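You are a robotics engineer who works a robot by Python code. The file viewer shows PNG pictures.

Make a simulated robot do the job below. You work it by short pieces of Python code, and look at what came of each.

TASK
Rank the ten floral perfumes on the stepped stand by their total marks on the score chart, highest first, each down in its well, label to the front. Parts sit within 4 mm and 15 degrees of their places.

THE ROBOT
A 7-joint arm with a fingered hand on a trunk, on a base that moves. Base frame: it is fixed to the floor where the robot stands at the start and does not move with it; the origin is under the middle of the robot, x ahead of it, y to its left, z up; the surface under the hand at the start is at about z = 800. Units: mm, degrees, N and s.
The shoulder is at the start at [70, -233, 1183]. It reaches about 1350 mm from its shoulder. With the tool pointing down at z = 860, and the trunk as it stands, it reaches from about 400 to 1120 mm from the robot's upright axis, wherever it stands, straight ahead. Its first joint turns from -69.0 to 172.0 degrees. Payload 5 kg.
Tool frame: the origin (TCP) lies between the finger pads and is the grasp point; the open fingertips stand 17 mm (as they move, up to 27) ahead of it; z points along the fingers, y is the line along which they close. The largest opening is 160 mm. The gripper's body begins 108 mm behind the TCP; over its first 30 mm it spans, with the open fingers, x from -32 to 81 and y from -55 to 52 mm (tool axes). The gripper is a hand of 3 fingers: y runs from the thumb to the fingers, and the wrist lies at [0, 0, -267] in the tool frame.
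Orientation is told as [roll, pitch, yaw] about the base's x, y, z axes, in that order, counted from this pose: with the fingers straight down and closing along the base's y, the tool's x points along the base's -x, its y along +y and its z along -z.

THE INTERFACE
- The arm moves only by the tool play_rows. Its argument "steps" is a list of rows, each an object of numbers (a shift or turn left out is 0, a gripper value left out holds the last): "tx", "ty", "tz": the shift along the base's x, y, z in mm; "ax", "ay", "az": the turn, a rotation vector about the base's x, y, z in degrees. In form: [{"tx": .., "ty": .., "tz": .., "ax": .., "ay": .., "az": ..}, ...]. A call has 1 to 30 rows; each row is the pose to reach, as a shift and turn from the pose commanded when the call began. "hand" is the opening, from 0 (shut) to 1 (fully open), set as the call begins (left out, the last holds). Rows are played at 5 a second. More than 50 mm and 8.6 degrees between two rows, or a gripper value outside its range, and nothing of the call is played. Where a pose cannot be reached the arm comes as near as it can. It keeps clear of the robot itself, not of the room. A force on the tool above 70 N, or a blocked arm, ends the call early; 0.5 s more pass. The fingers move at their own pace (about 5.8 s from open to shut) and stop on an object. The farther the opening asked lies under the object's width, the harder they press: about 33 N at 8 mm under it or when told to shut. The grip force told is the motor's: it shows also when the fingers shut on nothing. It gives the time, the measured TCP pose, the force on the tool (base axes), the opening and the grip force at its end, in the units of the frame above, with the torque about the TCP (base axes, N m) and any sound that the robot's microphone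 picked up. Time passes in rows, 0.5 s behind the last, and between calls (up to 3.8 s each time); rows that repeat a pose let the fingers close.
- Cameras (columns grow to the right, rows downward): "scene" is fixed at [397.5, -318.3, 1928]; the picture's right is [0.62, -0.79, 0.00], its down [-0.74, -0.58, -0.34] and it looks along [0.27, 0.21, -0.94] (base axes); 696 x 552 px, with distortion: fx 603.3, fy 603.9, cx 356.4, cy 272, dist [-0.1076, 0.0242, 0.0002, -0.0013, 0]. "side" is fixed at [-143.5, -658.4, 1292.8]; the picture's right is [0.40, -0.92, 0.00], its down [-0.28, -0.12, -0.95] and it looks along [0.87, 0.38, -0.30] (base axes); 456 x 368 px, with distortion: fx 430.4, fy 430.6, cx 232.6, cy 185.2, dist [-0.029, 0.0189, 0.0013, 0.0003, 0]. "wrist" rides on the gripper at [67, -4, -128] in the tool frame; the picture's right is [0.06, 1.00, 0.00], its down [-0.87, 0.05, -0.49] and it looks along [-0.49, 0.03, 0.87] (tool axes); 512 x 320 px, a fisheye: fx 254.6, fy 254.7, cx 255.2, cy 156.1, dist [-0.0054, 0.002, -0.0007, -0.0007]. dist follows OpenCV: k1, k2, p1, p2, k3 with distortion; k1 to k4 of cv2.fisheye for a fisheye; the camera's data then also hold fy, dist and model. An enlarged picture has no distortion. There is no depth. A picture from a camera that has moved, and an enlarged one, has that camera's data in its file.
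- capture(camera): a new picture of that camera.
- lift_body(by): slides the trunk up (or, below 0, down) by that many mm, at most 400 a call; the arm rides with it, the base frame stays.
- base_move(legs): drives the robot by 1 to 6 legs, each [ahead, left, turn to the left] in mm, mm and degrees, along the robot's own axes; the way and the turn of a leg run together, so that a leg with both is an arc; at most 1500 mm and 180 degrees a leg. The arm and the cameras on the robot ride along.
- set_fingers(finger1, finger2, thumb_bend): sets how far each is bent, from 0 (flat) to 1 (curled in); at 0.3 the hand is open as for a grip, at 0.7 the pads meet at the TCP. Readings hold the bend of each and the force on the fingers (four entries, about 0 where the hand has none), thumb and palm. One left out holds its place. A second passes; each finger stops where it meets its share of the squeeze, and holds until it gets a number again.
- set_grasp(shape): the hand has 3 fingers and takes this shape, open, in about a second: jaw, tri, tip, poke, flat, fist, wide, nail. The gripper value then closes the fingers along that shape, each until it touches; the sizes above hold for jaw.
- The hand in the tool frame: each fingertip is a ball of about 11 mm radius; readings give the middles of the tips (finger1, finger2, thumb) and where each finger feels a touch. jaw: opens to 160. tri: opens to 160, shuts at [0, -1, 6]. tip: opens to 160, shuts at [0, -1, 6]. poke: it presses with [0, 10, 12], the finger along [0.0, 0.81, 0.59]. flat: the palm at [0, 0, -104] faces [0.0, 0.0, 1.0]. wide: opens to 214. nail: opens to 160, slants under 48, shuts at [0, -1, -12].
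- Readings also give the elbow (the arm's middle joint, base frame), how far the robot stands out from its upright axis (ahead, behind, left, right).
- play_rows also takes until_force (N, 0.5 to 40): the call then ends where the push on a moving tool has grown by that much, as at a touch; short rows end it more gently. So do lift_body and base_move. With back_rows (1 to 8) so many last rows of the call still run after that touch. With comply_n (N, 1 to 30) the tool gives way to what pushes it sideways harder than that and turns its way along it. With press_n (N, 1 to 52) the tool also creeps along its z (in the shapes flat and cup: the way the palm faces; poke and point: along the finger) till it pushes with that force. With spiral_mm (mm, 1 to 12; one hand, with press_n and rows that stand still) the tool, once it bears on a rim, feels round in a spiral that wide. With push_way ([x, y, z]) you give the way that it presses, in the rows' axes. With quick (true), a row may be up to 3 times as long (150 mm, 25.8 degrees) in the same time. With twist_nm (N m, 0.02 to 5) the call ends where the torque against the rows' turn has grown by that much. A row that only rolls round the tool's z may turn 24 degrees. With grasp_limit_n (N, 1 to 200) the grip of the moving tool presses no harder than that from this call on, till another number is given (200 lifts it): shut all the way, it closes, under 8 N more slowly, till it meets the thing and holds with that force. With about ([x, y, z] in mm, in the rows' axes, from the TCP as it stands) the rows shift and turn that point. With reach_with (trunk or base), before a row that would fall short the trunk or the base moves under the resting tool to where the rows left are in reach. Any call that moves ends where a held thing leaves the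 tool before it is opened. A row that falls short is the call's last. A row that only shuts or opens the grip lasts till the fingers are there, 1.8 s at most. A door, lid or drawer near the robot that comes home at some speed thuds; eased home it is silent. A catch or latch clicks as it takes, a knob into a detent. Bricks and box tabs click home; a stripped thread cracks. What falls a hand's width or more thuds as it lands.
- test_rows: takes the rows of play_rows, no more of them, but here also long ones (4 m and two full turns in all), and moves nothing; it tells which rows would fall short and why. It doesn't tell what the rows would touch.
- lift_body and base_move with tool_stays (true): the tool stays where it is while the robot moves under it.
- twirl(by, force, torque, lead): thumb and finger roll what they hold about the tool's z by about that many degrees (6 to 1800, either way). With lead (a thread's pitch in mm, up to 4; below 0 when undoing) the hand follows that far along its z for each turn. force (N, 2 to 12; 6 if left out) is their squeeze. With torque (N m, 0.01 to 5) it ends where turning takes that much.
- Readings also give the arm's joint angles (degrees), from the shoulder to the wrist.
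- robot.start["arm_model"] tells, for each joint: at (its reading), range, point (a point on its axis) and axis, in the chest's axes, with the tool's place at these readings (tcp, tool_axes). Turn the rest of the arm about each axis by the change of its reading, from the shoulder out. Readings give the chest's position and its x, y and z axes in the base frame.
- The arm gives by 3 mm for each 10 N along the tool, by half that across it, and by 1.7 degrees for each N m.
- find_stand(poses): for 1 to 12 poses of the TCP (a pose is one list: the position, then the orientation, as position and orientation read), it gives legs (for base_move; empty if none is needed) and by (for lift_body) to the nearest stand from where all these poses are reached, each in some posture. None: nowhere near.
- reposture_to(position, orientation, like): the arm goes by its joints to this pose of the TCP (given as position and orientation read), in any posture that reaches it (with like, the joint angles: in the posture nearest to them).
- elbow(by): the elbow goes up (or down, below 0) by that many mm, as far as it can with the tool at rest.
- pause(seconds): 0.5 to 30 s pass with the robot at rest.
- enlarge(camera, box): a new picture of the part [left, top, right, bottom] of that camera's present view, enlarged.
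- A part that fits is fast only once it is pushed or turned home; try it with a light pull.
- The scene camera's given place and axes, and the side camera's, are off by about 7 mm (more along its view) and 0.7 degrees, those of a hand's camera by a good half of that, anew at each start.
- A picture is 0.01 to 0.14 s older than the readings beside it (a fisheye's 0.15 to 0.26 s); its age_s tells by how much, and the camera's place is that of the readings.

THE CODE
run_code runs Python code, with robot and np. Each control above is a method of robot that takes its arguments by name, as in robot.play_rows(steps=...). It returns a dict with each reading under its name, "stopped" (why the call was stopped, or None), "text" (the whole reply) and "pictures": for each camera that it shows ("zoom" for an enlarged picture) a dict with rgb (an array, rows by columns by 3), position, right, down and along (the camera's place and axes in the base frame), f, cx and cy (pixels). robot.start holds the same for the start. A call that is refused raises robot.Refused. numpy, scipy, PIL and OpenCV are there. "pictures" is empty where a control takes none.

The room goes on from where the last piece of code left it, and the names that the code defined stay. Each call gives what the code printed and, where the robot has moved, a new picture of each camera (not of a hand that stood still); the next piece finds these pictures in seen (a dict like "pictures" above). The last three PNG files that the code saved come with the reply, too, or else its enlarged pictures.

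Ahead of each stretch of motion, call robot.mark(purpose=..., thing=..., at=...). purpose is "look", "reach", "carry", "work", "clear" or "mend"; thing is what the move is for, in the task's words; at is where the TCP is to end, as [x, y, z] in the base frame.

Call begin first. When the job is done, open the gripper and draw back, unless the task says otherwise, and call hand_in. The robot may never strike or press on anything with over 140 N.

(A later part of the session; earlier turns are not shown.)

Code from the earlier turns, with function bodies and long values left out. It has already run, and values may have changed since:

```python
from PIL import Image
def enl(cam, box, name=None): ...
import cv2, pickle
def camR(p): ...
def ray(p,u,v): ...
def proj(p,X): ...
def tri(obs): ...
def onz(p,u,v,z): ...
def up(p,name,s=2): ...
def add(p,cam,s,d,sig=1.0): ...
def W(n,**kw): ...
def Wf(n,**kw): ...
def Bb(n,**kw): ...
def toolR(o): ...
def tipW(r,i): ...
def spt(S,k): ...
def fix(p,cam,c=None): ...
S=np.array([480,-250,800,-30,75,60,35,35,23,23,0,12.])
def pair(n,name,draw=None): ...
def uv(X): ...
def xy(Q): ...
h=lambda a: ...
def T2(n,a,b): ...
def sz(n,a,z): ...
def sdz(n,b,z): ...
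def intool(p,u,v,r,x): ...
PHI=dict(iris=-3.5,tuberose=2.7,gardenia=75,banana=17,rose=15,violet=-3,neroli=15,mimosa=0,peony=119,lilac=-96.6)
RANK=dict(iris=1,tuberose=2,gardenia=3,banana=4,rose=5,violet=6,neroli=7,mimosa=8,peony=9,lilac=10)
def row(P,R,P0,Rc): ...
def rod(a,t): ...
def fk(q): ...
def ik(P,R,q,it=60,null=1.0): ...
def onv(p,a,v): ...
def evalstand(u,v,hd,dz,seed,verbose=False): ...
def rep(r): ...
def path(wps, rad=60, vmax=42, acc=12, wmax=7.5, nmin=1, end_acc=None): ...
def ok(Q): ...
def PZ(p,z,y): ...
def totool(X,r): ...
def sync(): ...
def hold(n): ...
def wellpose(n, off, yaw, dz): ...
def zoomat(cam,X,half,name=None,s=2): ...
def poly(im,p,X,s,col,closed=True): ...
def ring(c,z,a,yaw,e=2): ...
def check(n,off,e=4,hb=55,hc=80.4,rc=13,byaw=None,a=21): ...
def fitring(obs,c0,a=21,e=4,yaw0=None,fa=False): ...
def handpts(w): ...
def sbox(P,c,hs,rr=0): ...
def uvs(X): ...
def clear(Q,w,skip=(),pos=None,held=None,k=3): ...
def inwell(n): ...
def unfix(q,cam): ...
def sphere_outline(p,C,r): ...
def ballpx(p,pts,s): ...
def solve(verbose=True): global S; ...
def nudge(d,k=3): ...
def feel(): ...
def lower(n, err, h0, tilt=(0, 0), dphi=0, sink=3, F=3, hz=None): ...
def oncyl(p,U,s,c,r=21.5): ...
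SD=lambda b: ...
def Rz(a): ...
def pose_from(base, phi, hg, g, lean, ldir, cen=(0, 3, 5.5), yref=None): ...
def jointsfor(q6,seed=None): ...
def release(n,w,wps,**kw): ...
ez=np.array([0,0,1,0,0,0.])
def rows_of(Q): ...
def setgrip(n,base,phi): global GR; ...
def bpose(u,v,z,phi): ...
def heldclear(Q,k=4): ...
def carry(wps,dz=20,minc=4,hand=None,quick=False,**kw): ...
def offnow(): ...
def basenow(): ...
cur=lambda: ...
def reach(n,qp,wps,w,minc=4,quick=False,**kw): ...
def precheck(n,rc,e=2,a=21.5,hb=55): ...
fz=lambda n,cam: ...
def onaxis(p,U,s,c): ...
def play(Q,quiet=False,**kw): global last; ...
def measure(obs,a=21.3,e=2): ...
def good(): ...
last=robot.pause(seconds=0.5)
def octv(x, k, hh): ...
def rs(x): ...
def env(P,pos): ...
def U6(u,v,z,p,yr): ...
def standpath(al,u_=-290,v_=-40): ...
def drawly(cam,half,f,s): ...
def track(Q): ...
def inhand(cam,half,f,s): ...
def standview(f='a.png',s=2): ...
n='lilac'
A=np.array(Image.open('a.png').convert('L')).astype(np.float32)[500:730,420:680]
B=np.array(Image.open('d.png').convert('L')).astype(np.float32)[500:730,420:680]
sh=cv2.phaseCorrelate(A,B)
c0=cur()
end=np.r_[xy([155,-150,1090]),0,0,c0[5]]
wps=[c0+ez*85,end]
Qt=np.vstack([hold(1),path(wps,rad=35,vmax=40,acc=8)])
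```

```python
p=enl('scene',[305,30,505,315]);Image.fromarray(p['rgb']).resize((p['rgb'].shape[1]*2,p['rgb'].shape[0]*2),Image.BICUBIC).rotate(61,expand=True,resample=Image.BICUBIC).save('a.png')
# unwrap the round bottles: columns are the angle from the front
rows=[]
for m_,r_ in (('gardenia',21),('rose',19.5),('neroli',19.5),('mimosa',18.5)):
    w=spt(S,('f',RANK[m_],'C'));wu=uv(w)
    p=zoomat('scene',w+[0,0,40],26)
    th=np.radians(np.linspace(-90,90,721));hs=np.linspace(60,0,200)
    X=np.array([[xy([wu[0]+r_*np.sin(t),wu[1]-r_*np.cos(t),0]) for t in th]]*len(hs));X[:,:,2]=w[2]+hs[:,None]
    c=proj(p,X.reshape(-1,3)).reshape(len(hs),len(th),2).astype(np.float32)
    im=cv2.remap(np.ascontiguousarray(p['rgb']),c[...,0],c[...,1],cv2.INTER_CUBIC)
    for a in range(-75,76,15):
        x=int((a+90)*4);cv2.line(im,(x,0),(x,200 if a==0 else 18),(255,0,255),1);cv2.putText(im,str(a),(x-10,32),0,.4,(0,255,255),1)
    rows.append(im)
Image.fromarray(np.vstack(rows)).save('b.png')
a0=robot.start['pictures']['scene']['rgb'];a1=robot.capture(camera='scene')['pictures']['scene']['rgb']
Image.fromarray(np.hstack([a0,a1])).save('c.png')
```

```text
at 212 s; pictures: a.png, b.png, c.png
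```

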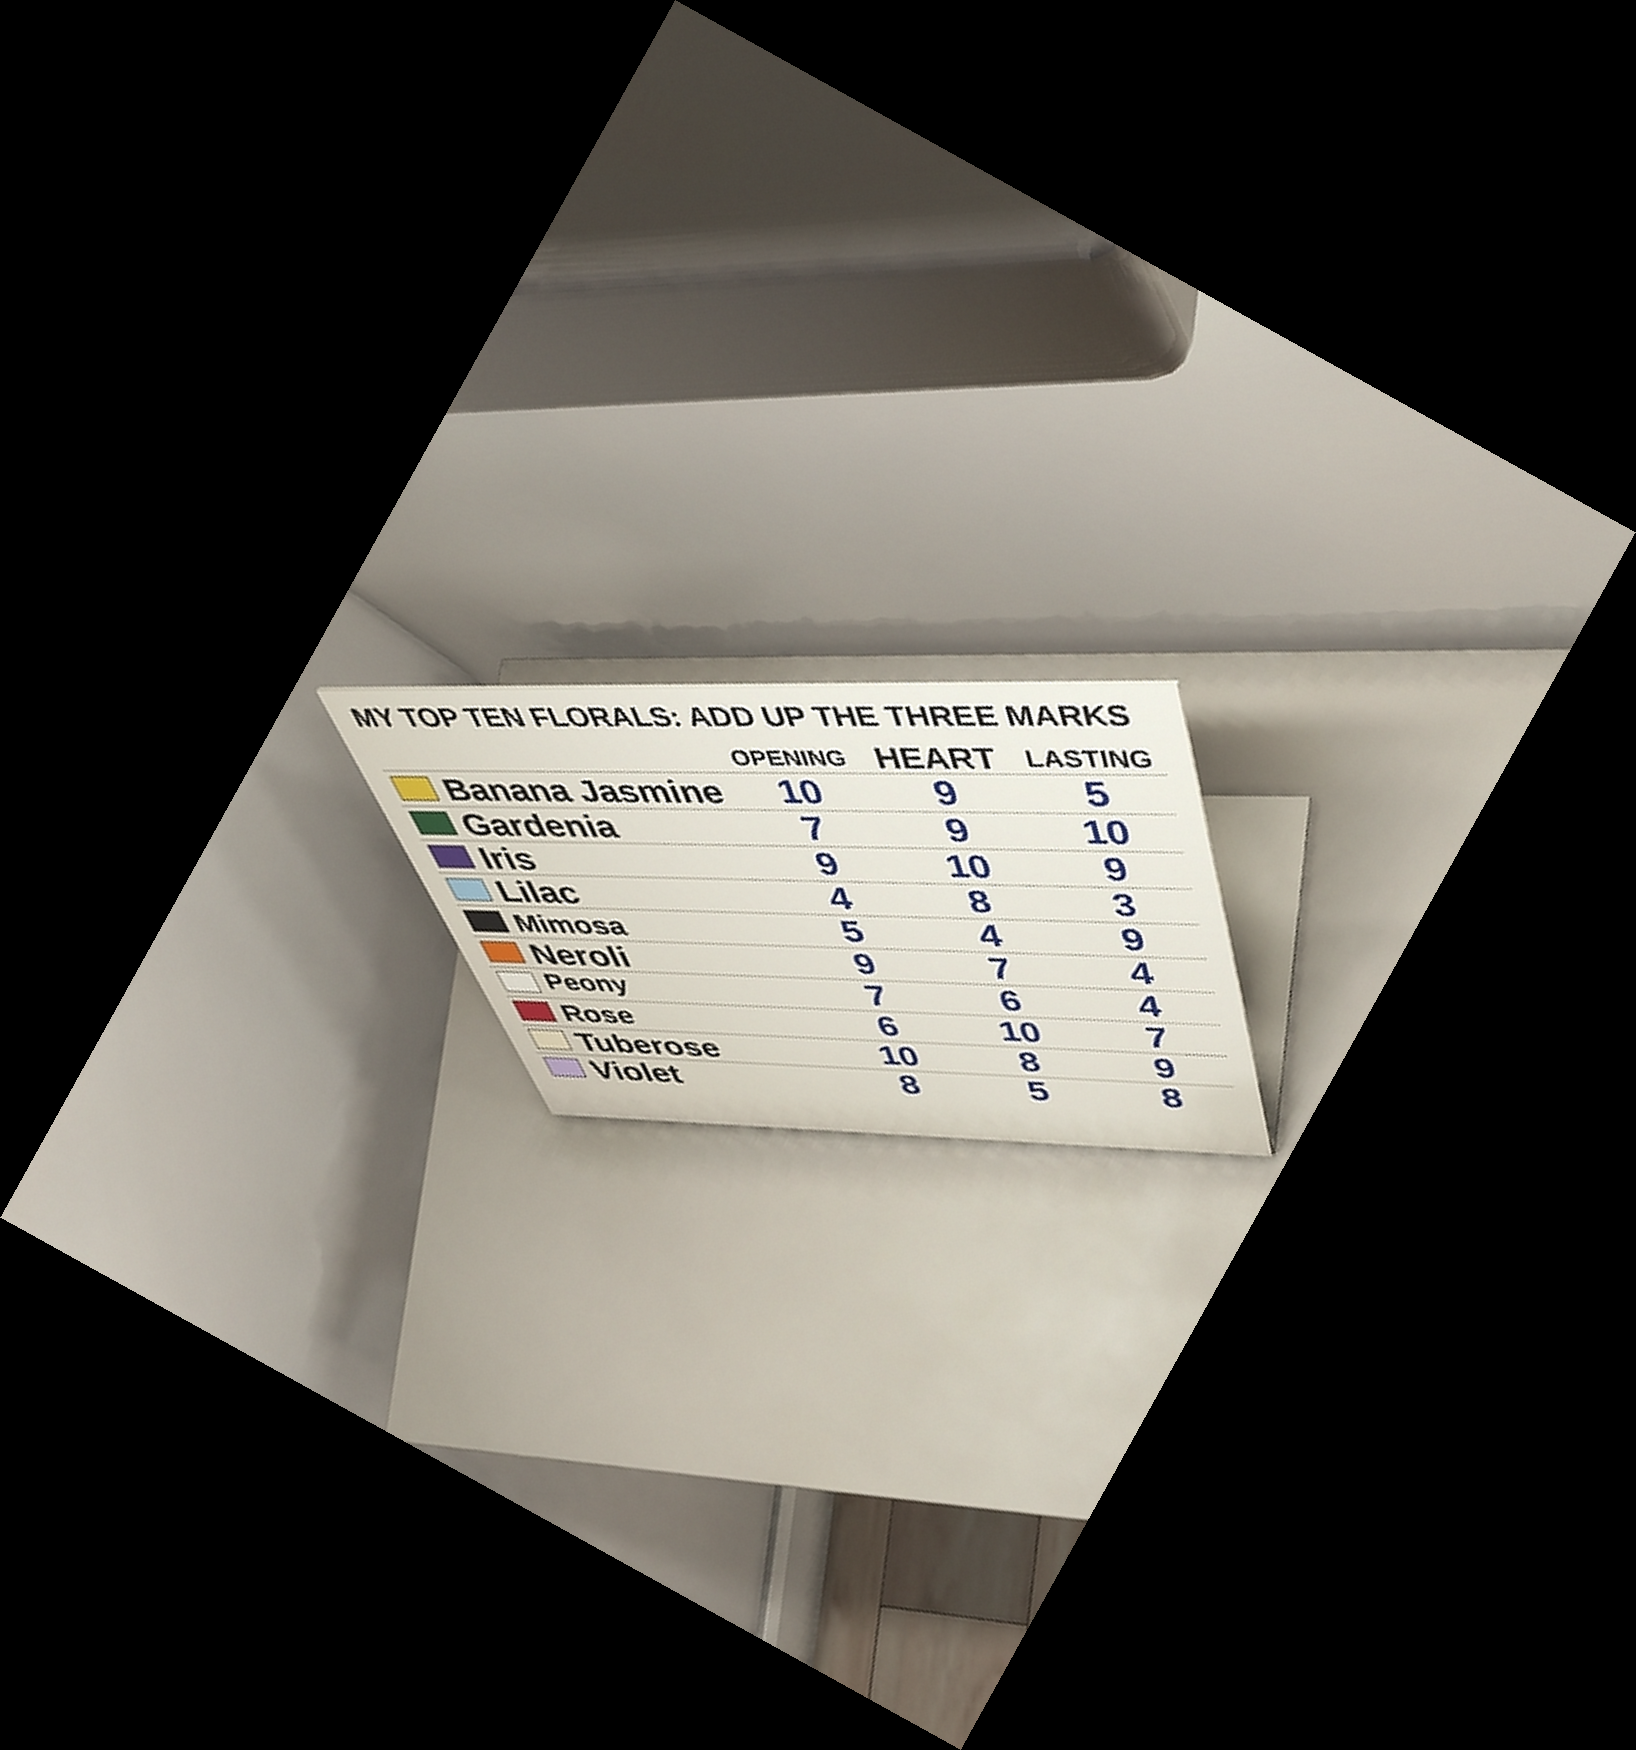

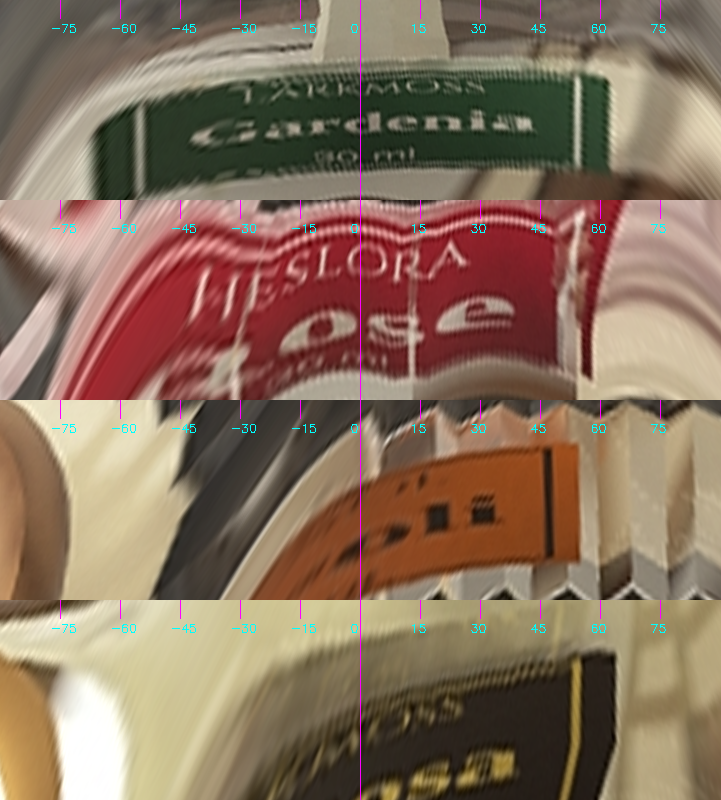

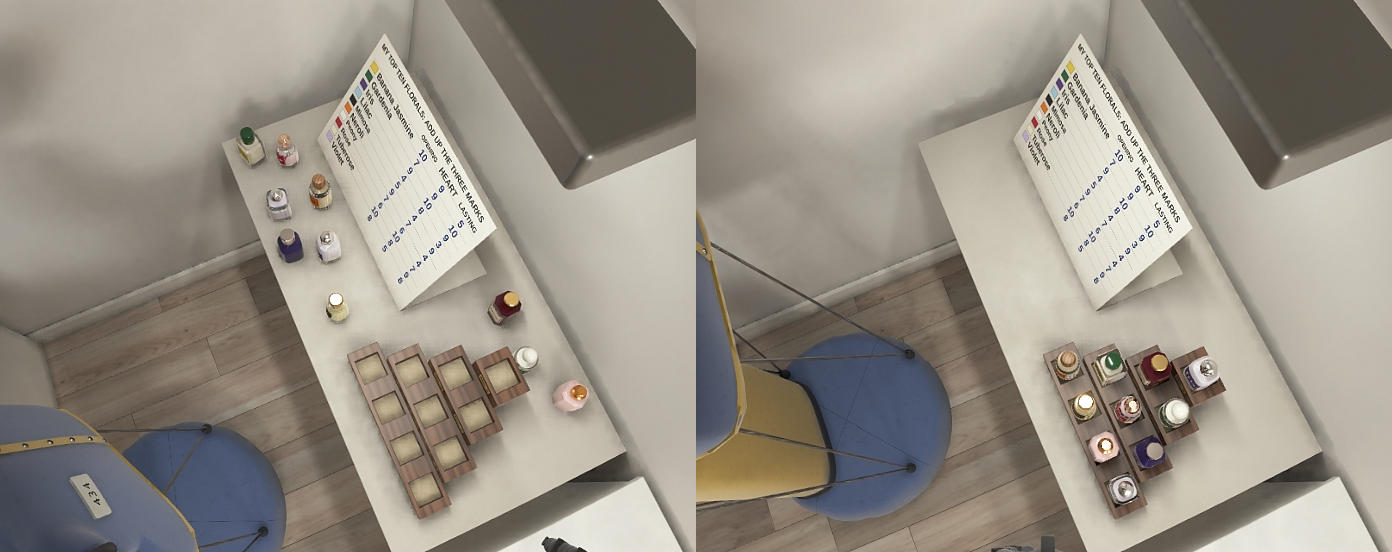

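```python
def unwrap(m_,cam,r_,half,h0=0,h1=60,off=(0,0)):
    w=spt(S,('f',RANK[m_],'C'));wu=uv(w)
    p=zoomat(cam,w+[0,0,40],half)
    th=np.radians(np.linspace(-60,120,1081));hs=np.linspace(h1,h0,360)
    X=np.array([[xy([wu[0]+off[0]+r_*np.sin(t),wu[1]+off[1]-r_*np.cos(t),0]) for t in th]]*len(hs));X[:,:,2]=w[2]+hs[:,None]
    c=proj(p,X.reshape(-1,3)).reshape(len(hs),len(th),2).astype(np.float32)
    im=cv2.remap(np.ascontiguousarray(p['rgb']),c[...,0],c[...,1],cv2.INTER_CUBIC)
    for a in range(-45,120,15):
        x=int((a+60)*6);cv2.line(im,(x,0),(x,360 if a==0 else 18),(255,0,255),1);cv2.putText(im,str(a),(x-10,32),0,.4,(0,255,255),1)
    return im,p
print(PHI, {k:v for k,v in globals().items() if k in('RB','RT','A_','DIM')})
ims=[];zs=[]
for cam,half in(('side',22),('wrist',26),('scene',20)):
    im,p=unwrap('neroli',cam,18.5,half);ims.append(im)
    s=700/p['rgb'].shape[0];z=cv2.resize(p['rgb'],None,fx=s,fy=s,interpolation=cv2.INTER_CUBIC)[:700]
    w=spt(S,('f',7,'C'))
    for h in(14,45): poly(z,p,ring(w,w[2]+h,18.5,0),s,(0,255,0))
    zs.append(z)
Image.fromarray(np.vstack(ims)).save('a.png');Image.fromarray(np.hstack(zs)).save('b.png')
```

```text
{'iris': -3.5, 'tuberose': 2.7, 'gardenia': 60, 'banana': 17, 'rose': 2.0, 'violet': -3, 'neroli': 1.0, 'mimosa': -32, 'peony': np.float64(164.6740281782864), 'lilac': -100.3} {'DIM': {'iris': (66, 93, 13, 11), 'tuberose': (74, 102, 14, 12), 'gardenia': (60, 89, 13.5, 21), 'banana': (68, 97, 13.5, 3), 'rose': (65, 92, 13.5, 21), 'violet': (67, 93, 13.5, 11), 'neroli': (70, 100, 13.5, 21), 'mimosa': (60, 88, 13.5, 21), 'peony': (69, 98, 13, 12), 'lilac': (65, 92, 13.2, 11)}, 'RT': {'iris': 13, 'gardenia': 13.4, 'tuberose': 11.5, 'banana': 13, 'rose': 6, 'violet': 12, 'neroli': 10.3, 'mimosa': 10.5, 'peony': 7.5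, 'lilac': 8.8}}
at 212 s; pictures: a.png
```

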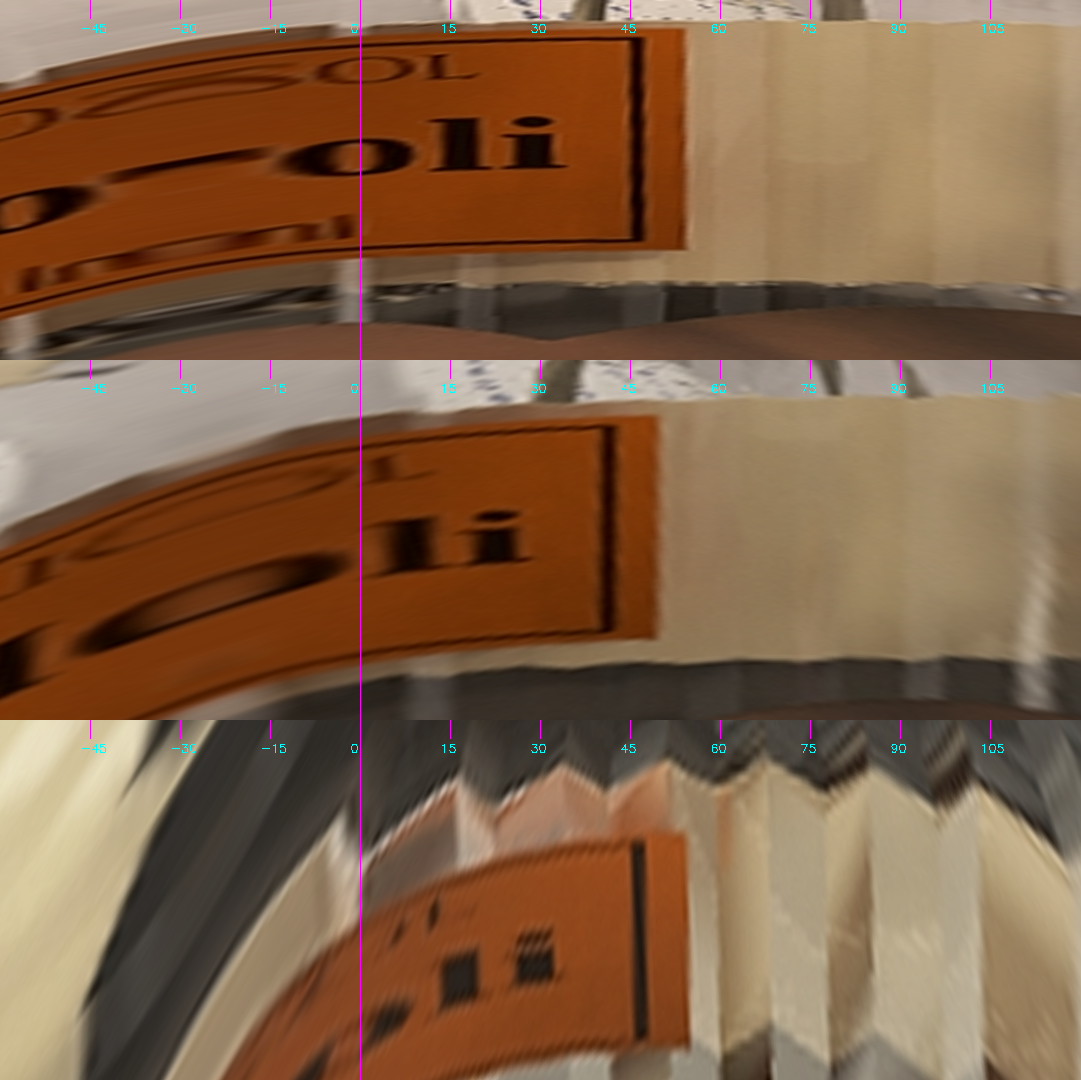

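```python
ims=[]
for cam,half in(('side',22),('scene',20)):
    im,p=unwrap('neroli',cam,21,half);ims.append(im)
    s=2.5;z=cv2.resize(p['rgb'],None,fx=s,fy=s,interpolation=cv2.INTER_CUBIC)
    w=spt(S,('f',7,'C'))
    for h in(19,56): poly(z,p,ring(w,w[2]+h,21,0),s,(0,255,0))
    Image.fromarray(z).save('b.png' if cam=='side' else 'c.png')
Image.fromarray(np.vstack(ims)).save('a.png')
```

```text
at 212 s; pictures: b.png, c.png, a.png
```

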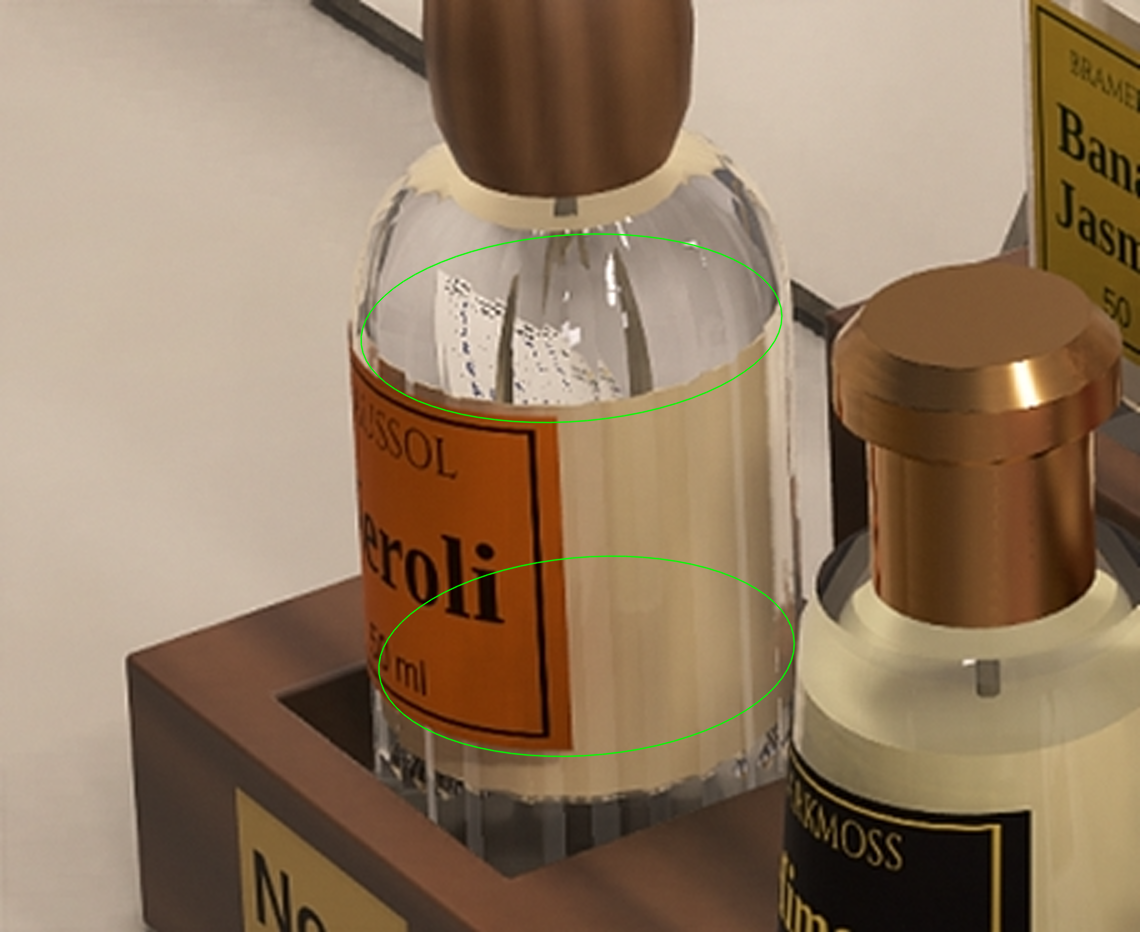

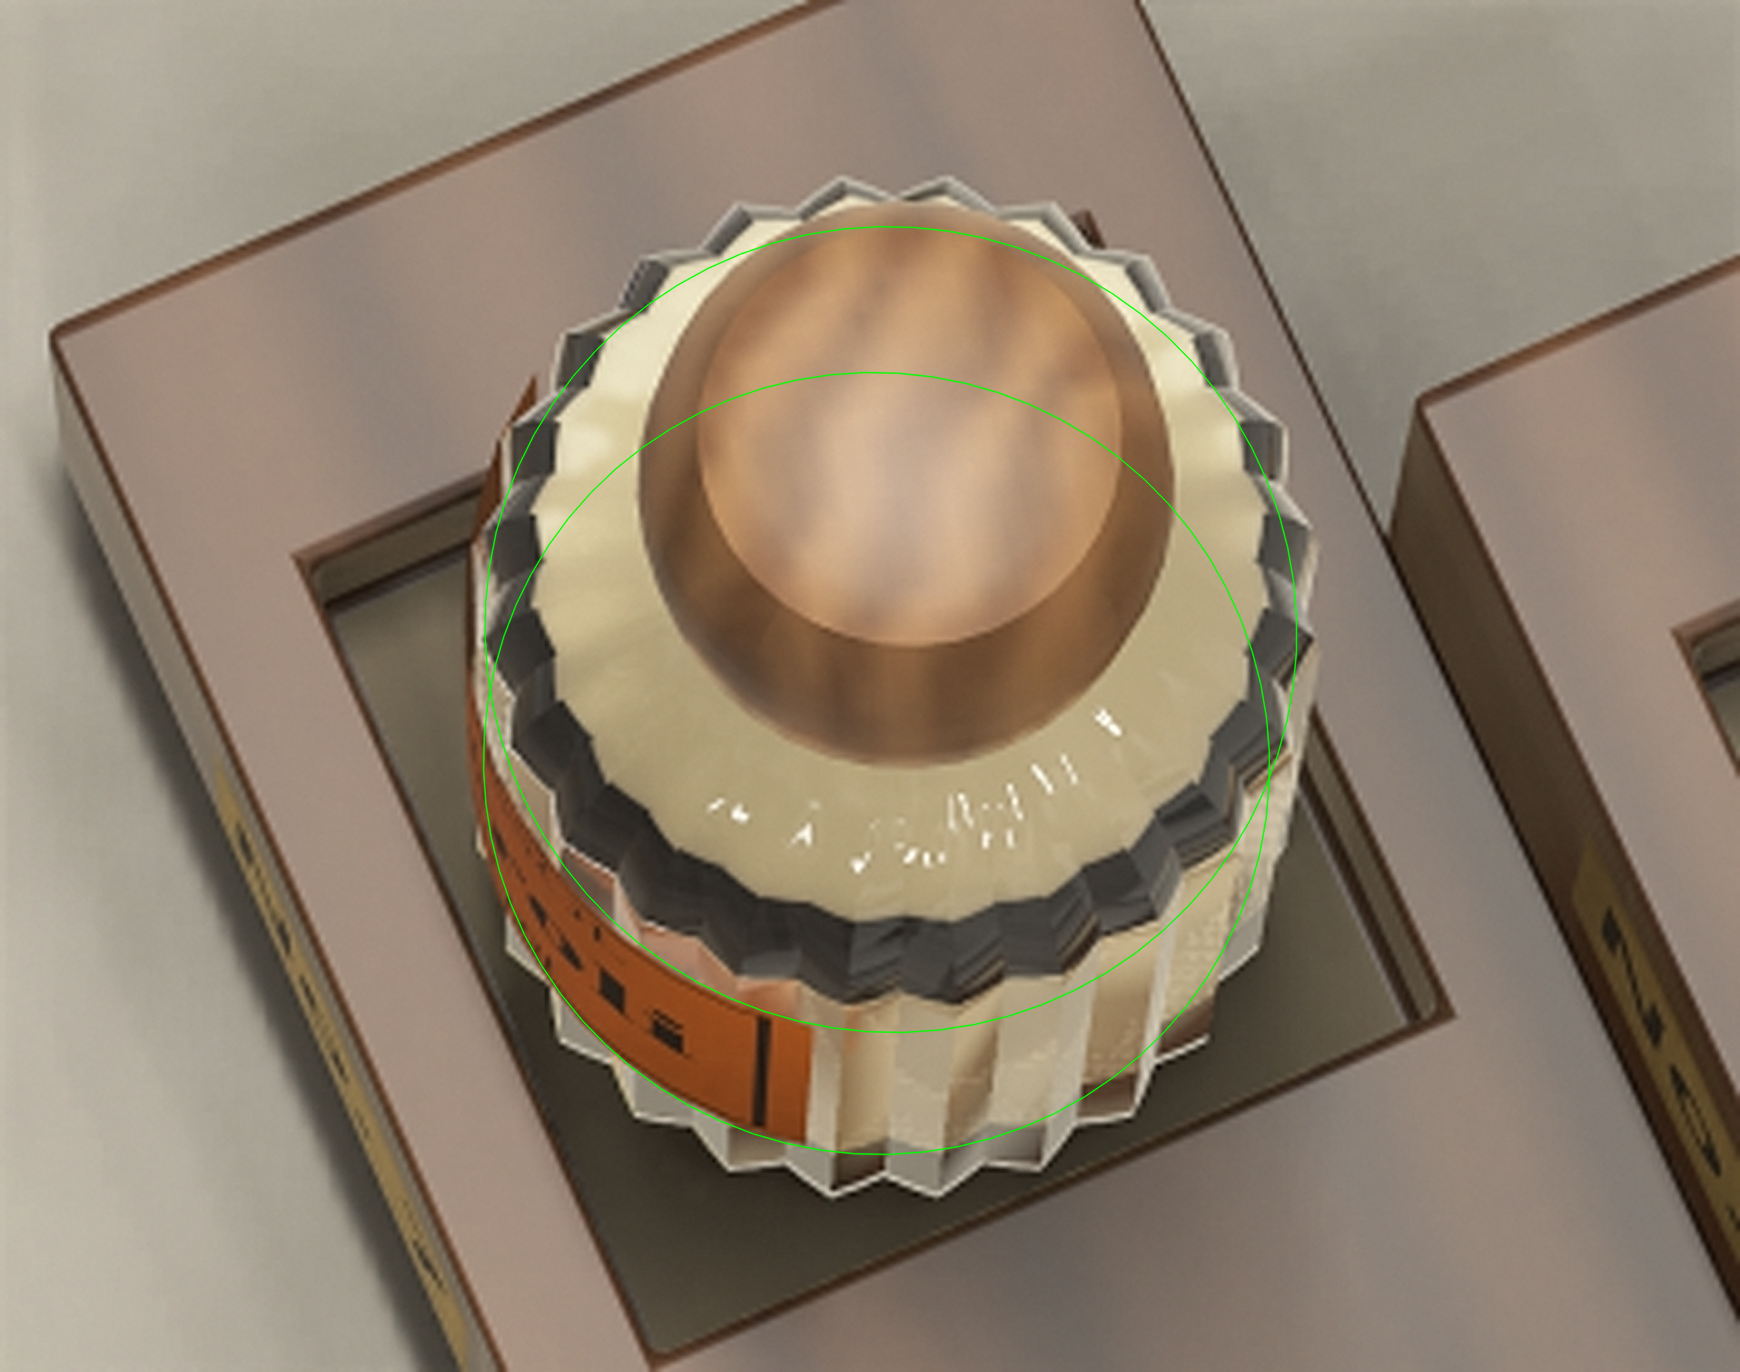

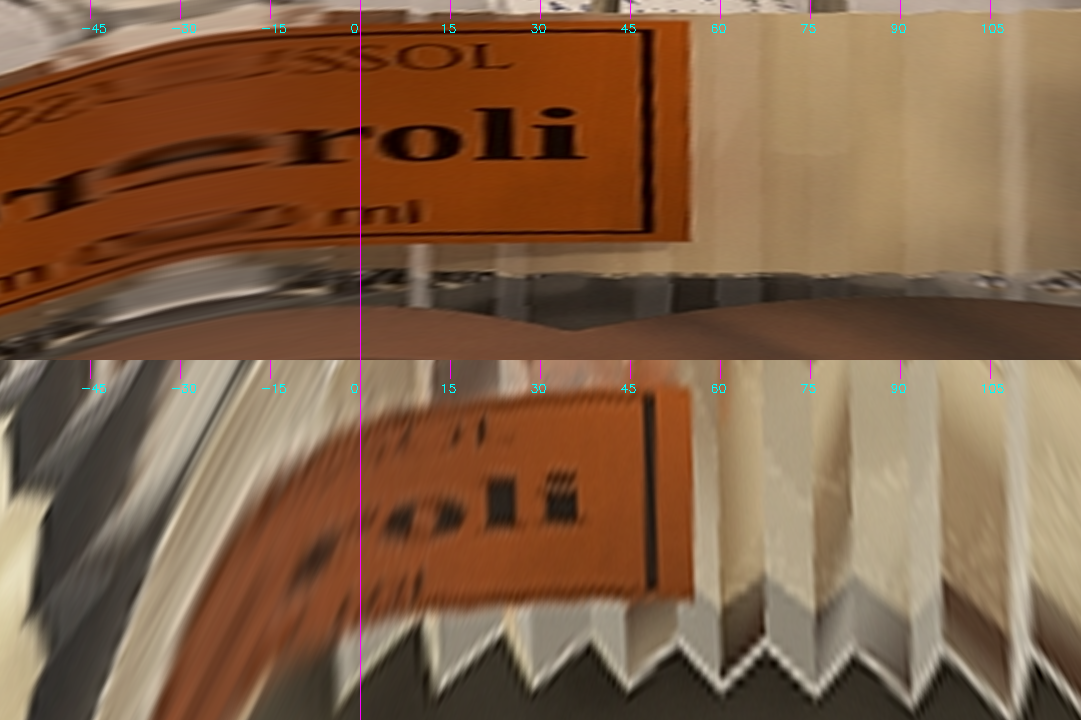

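Request:
hand_in()

```text
Handed in.
```

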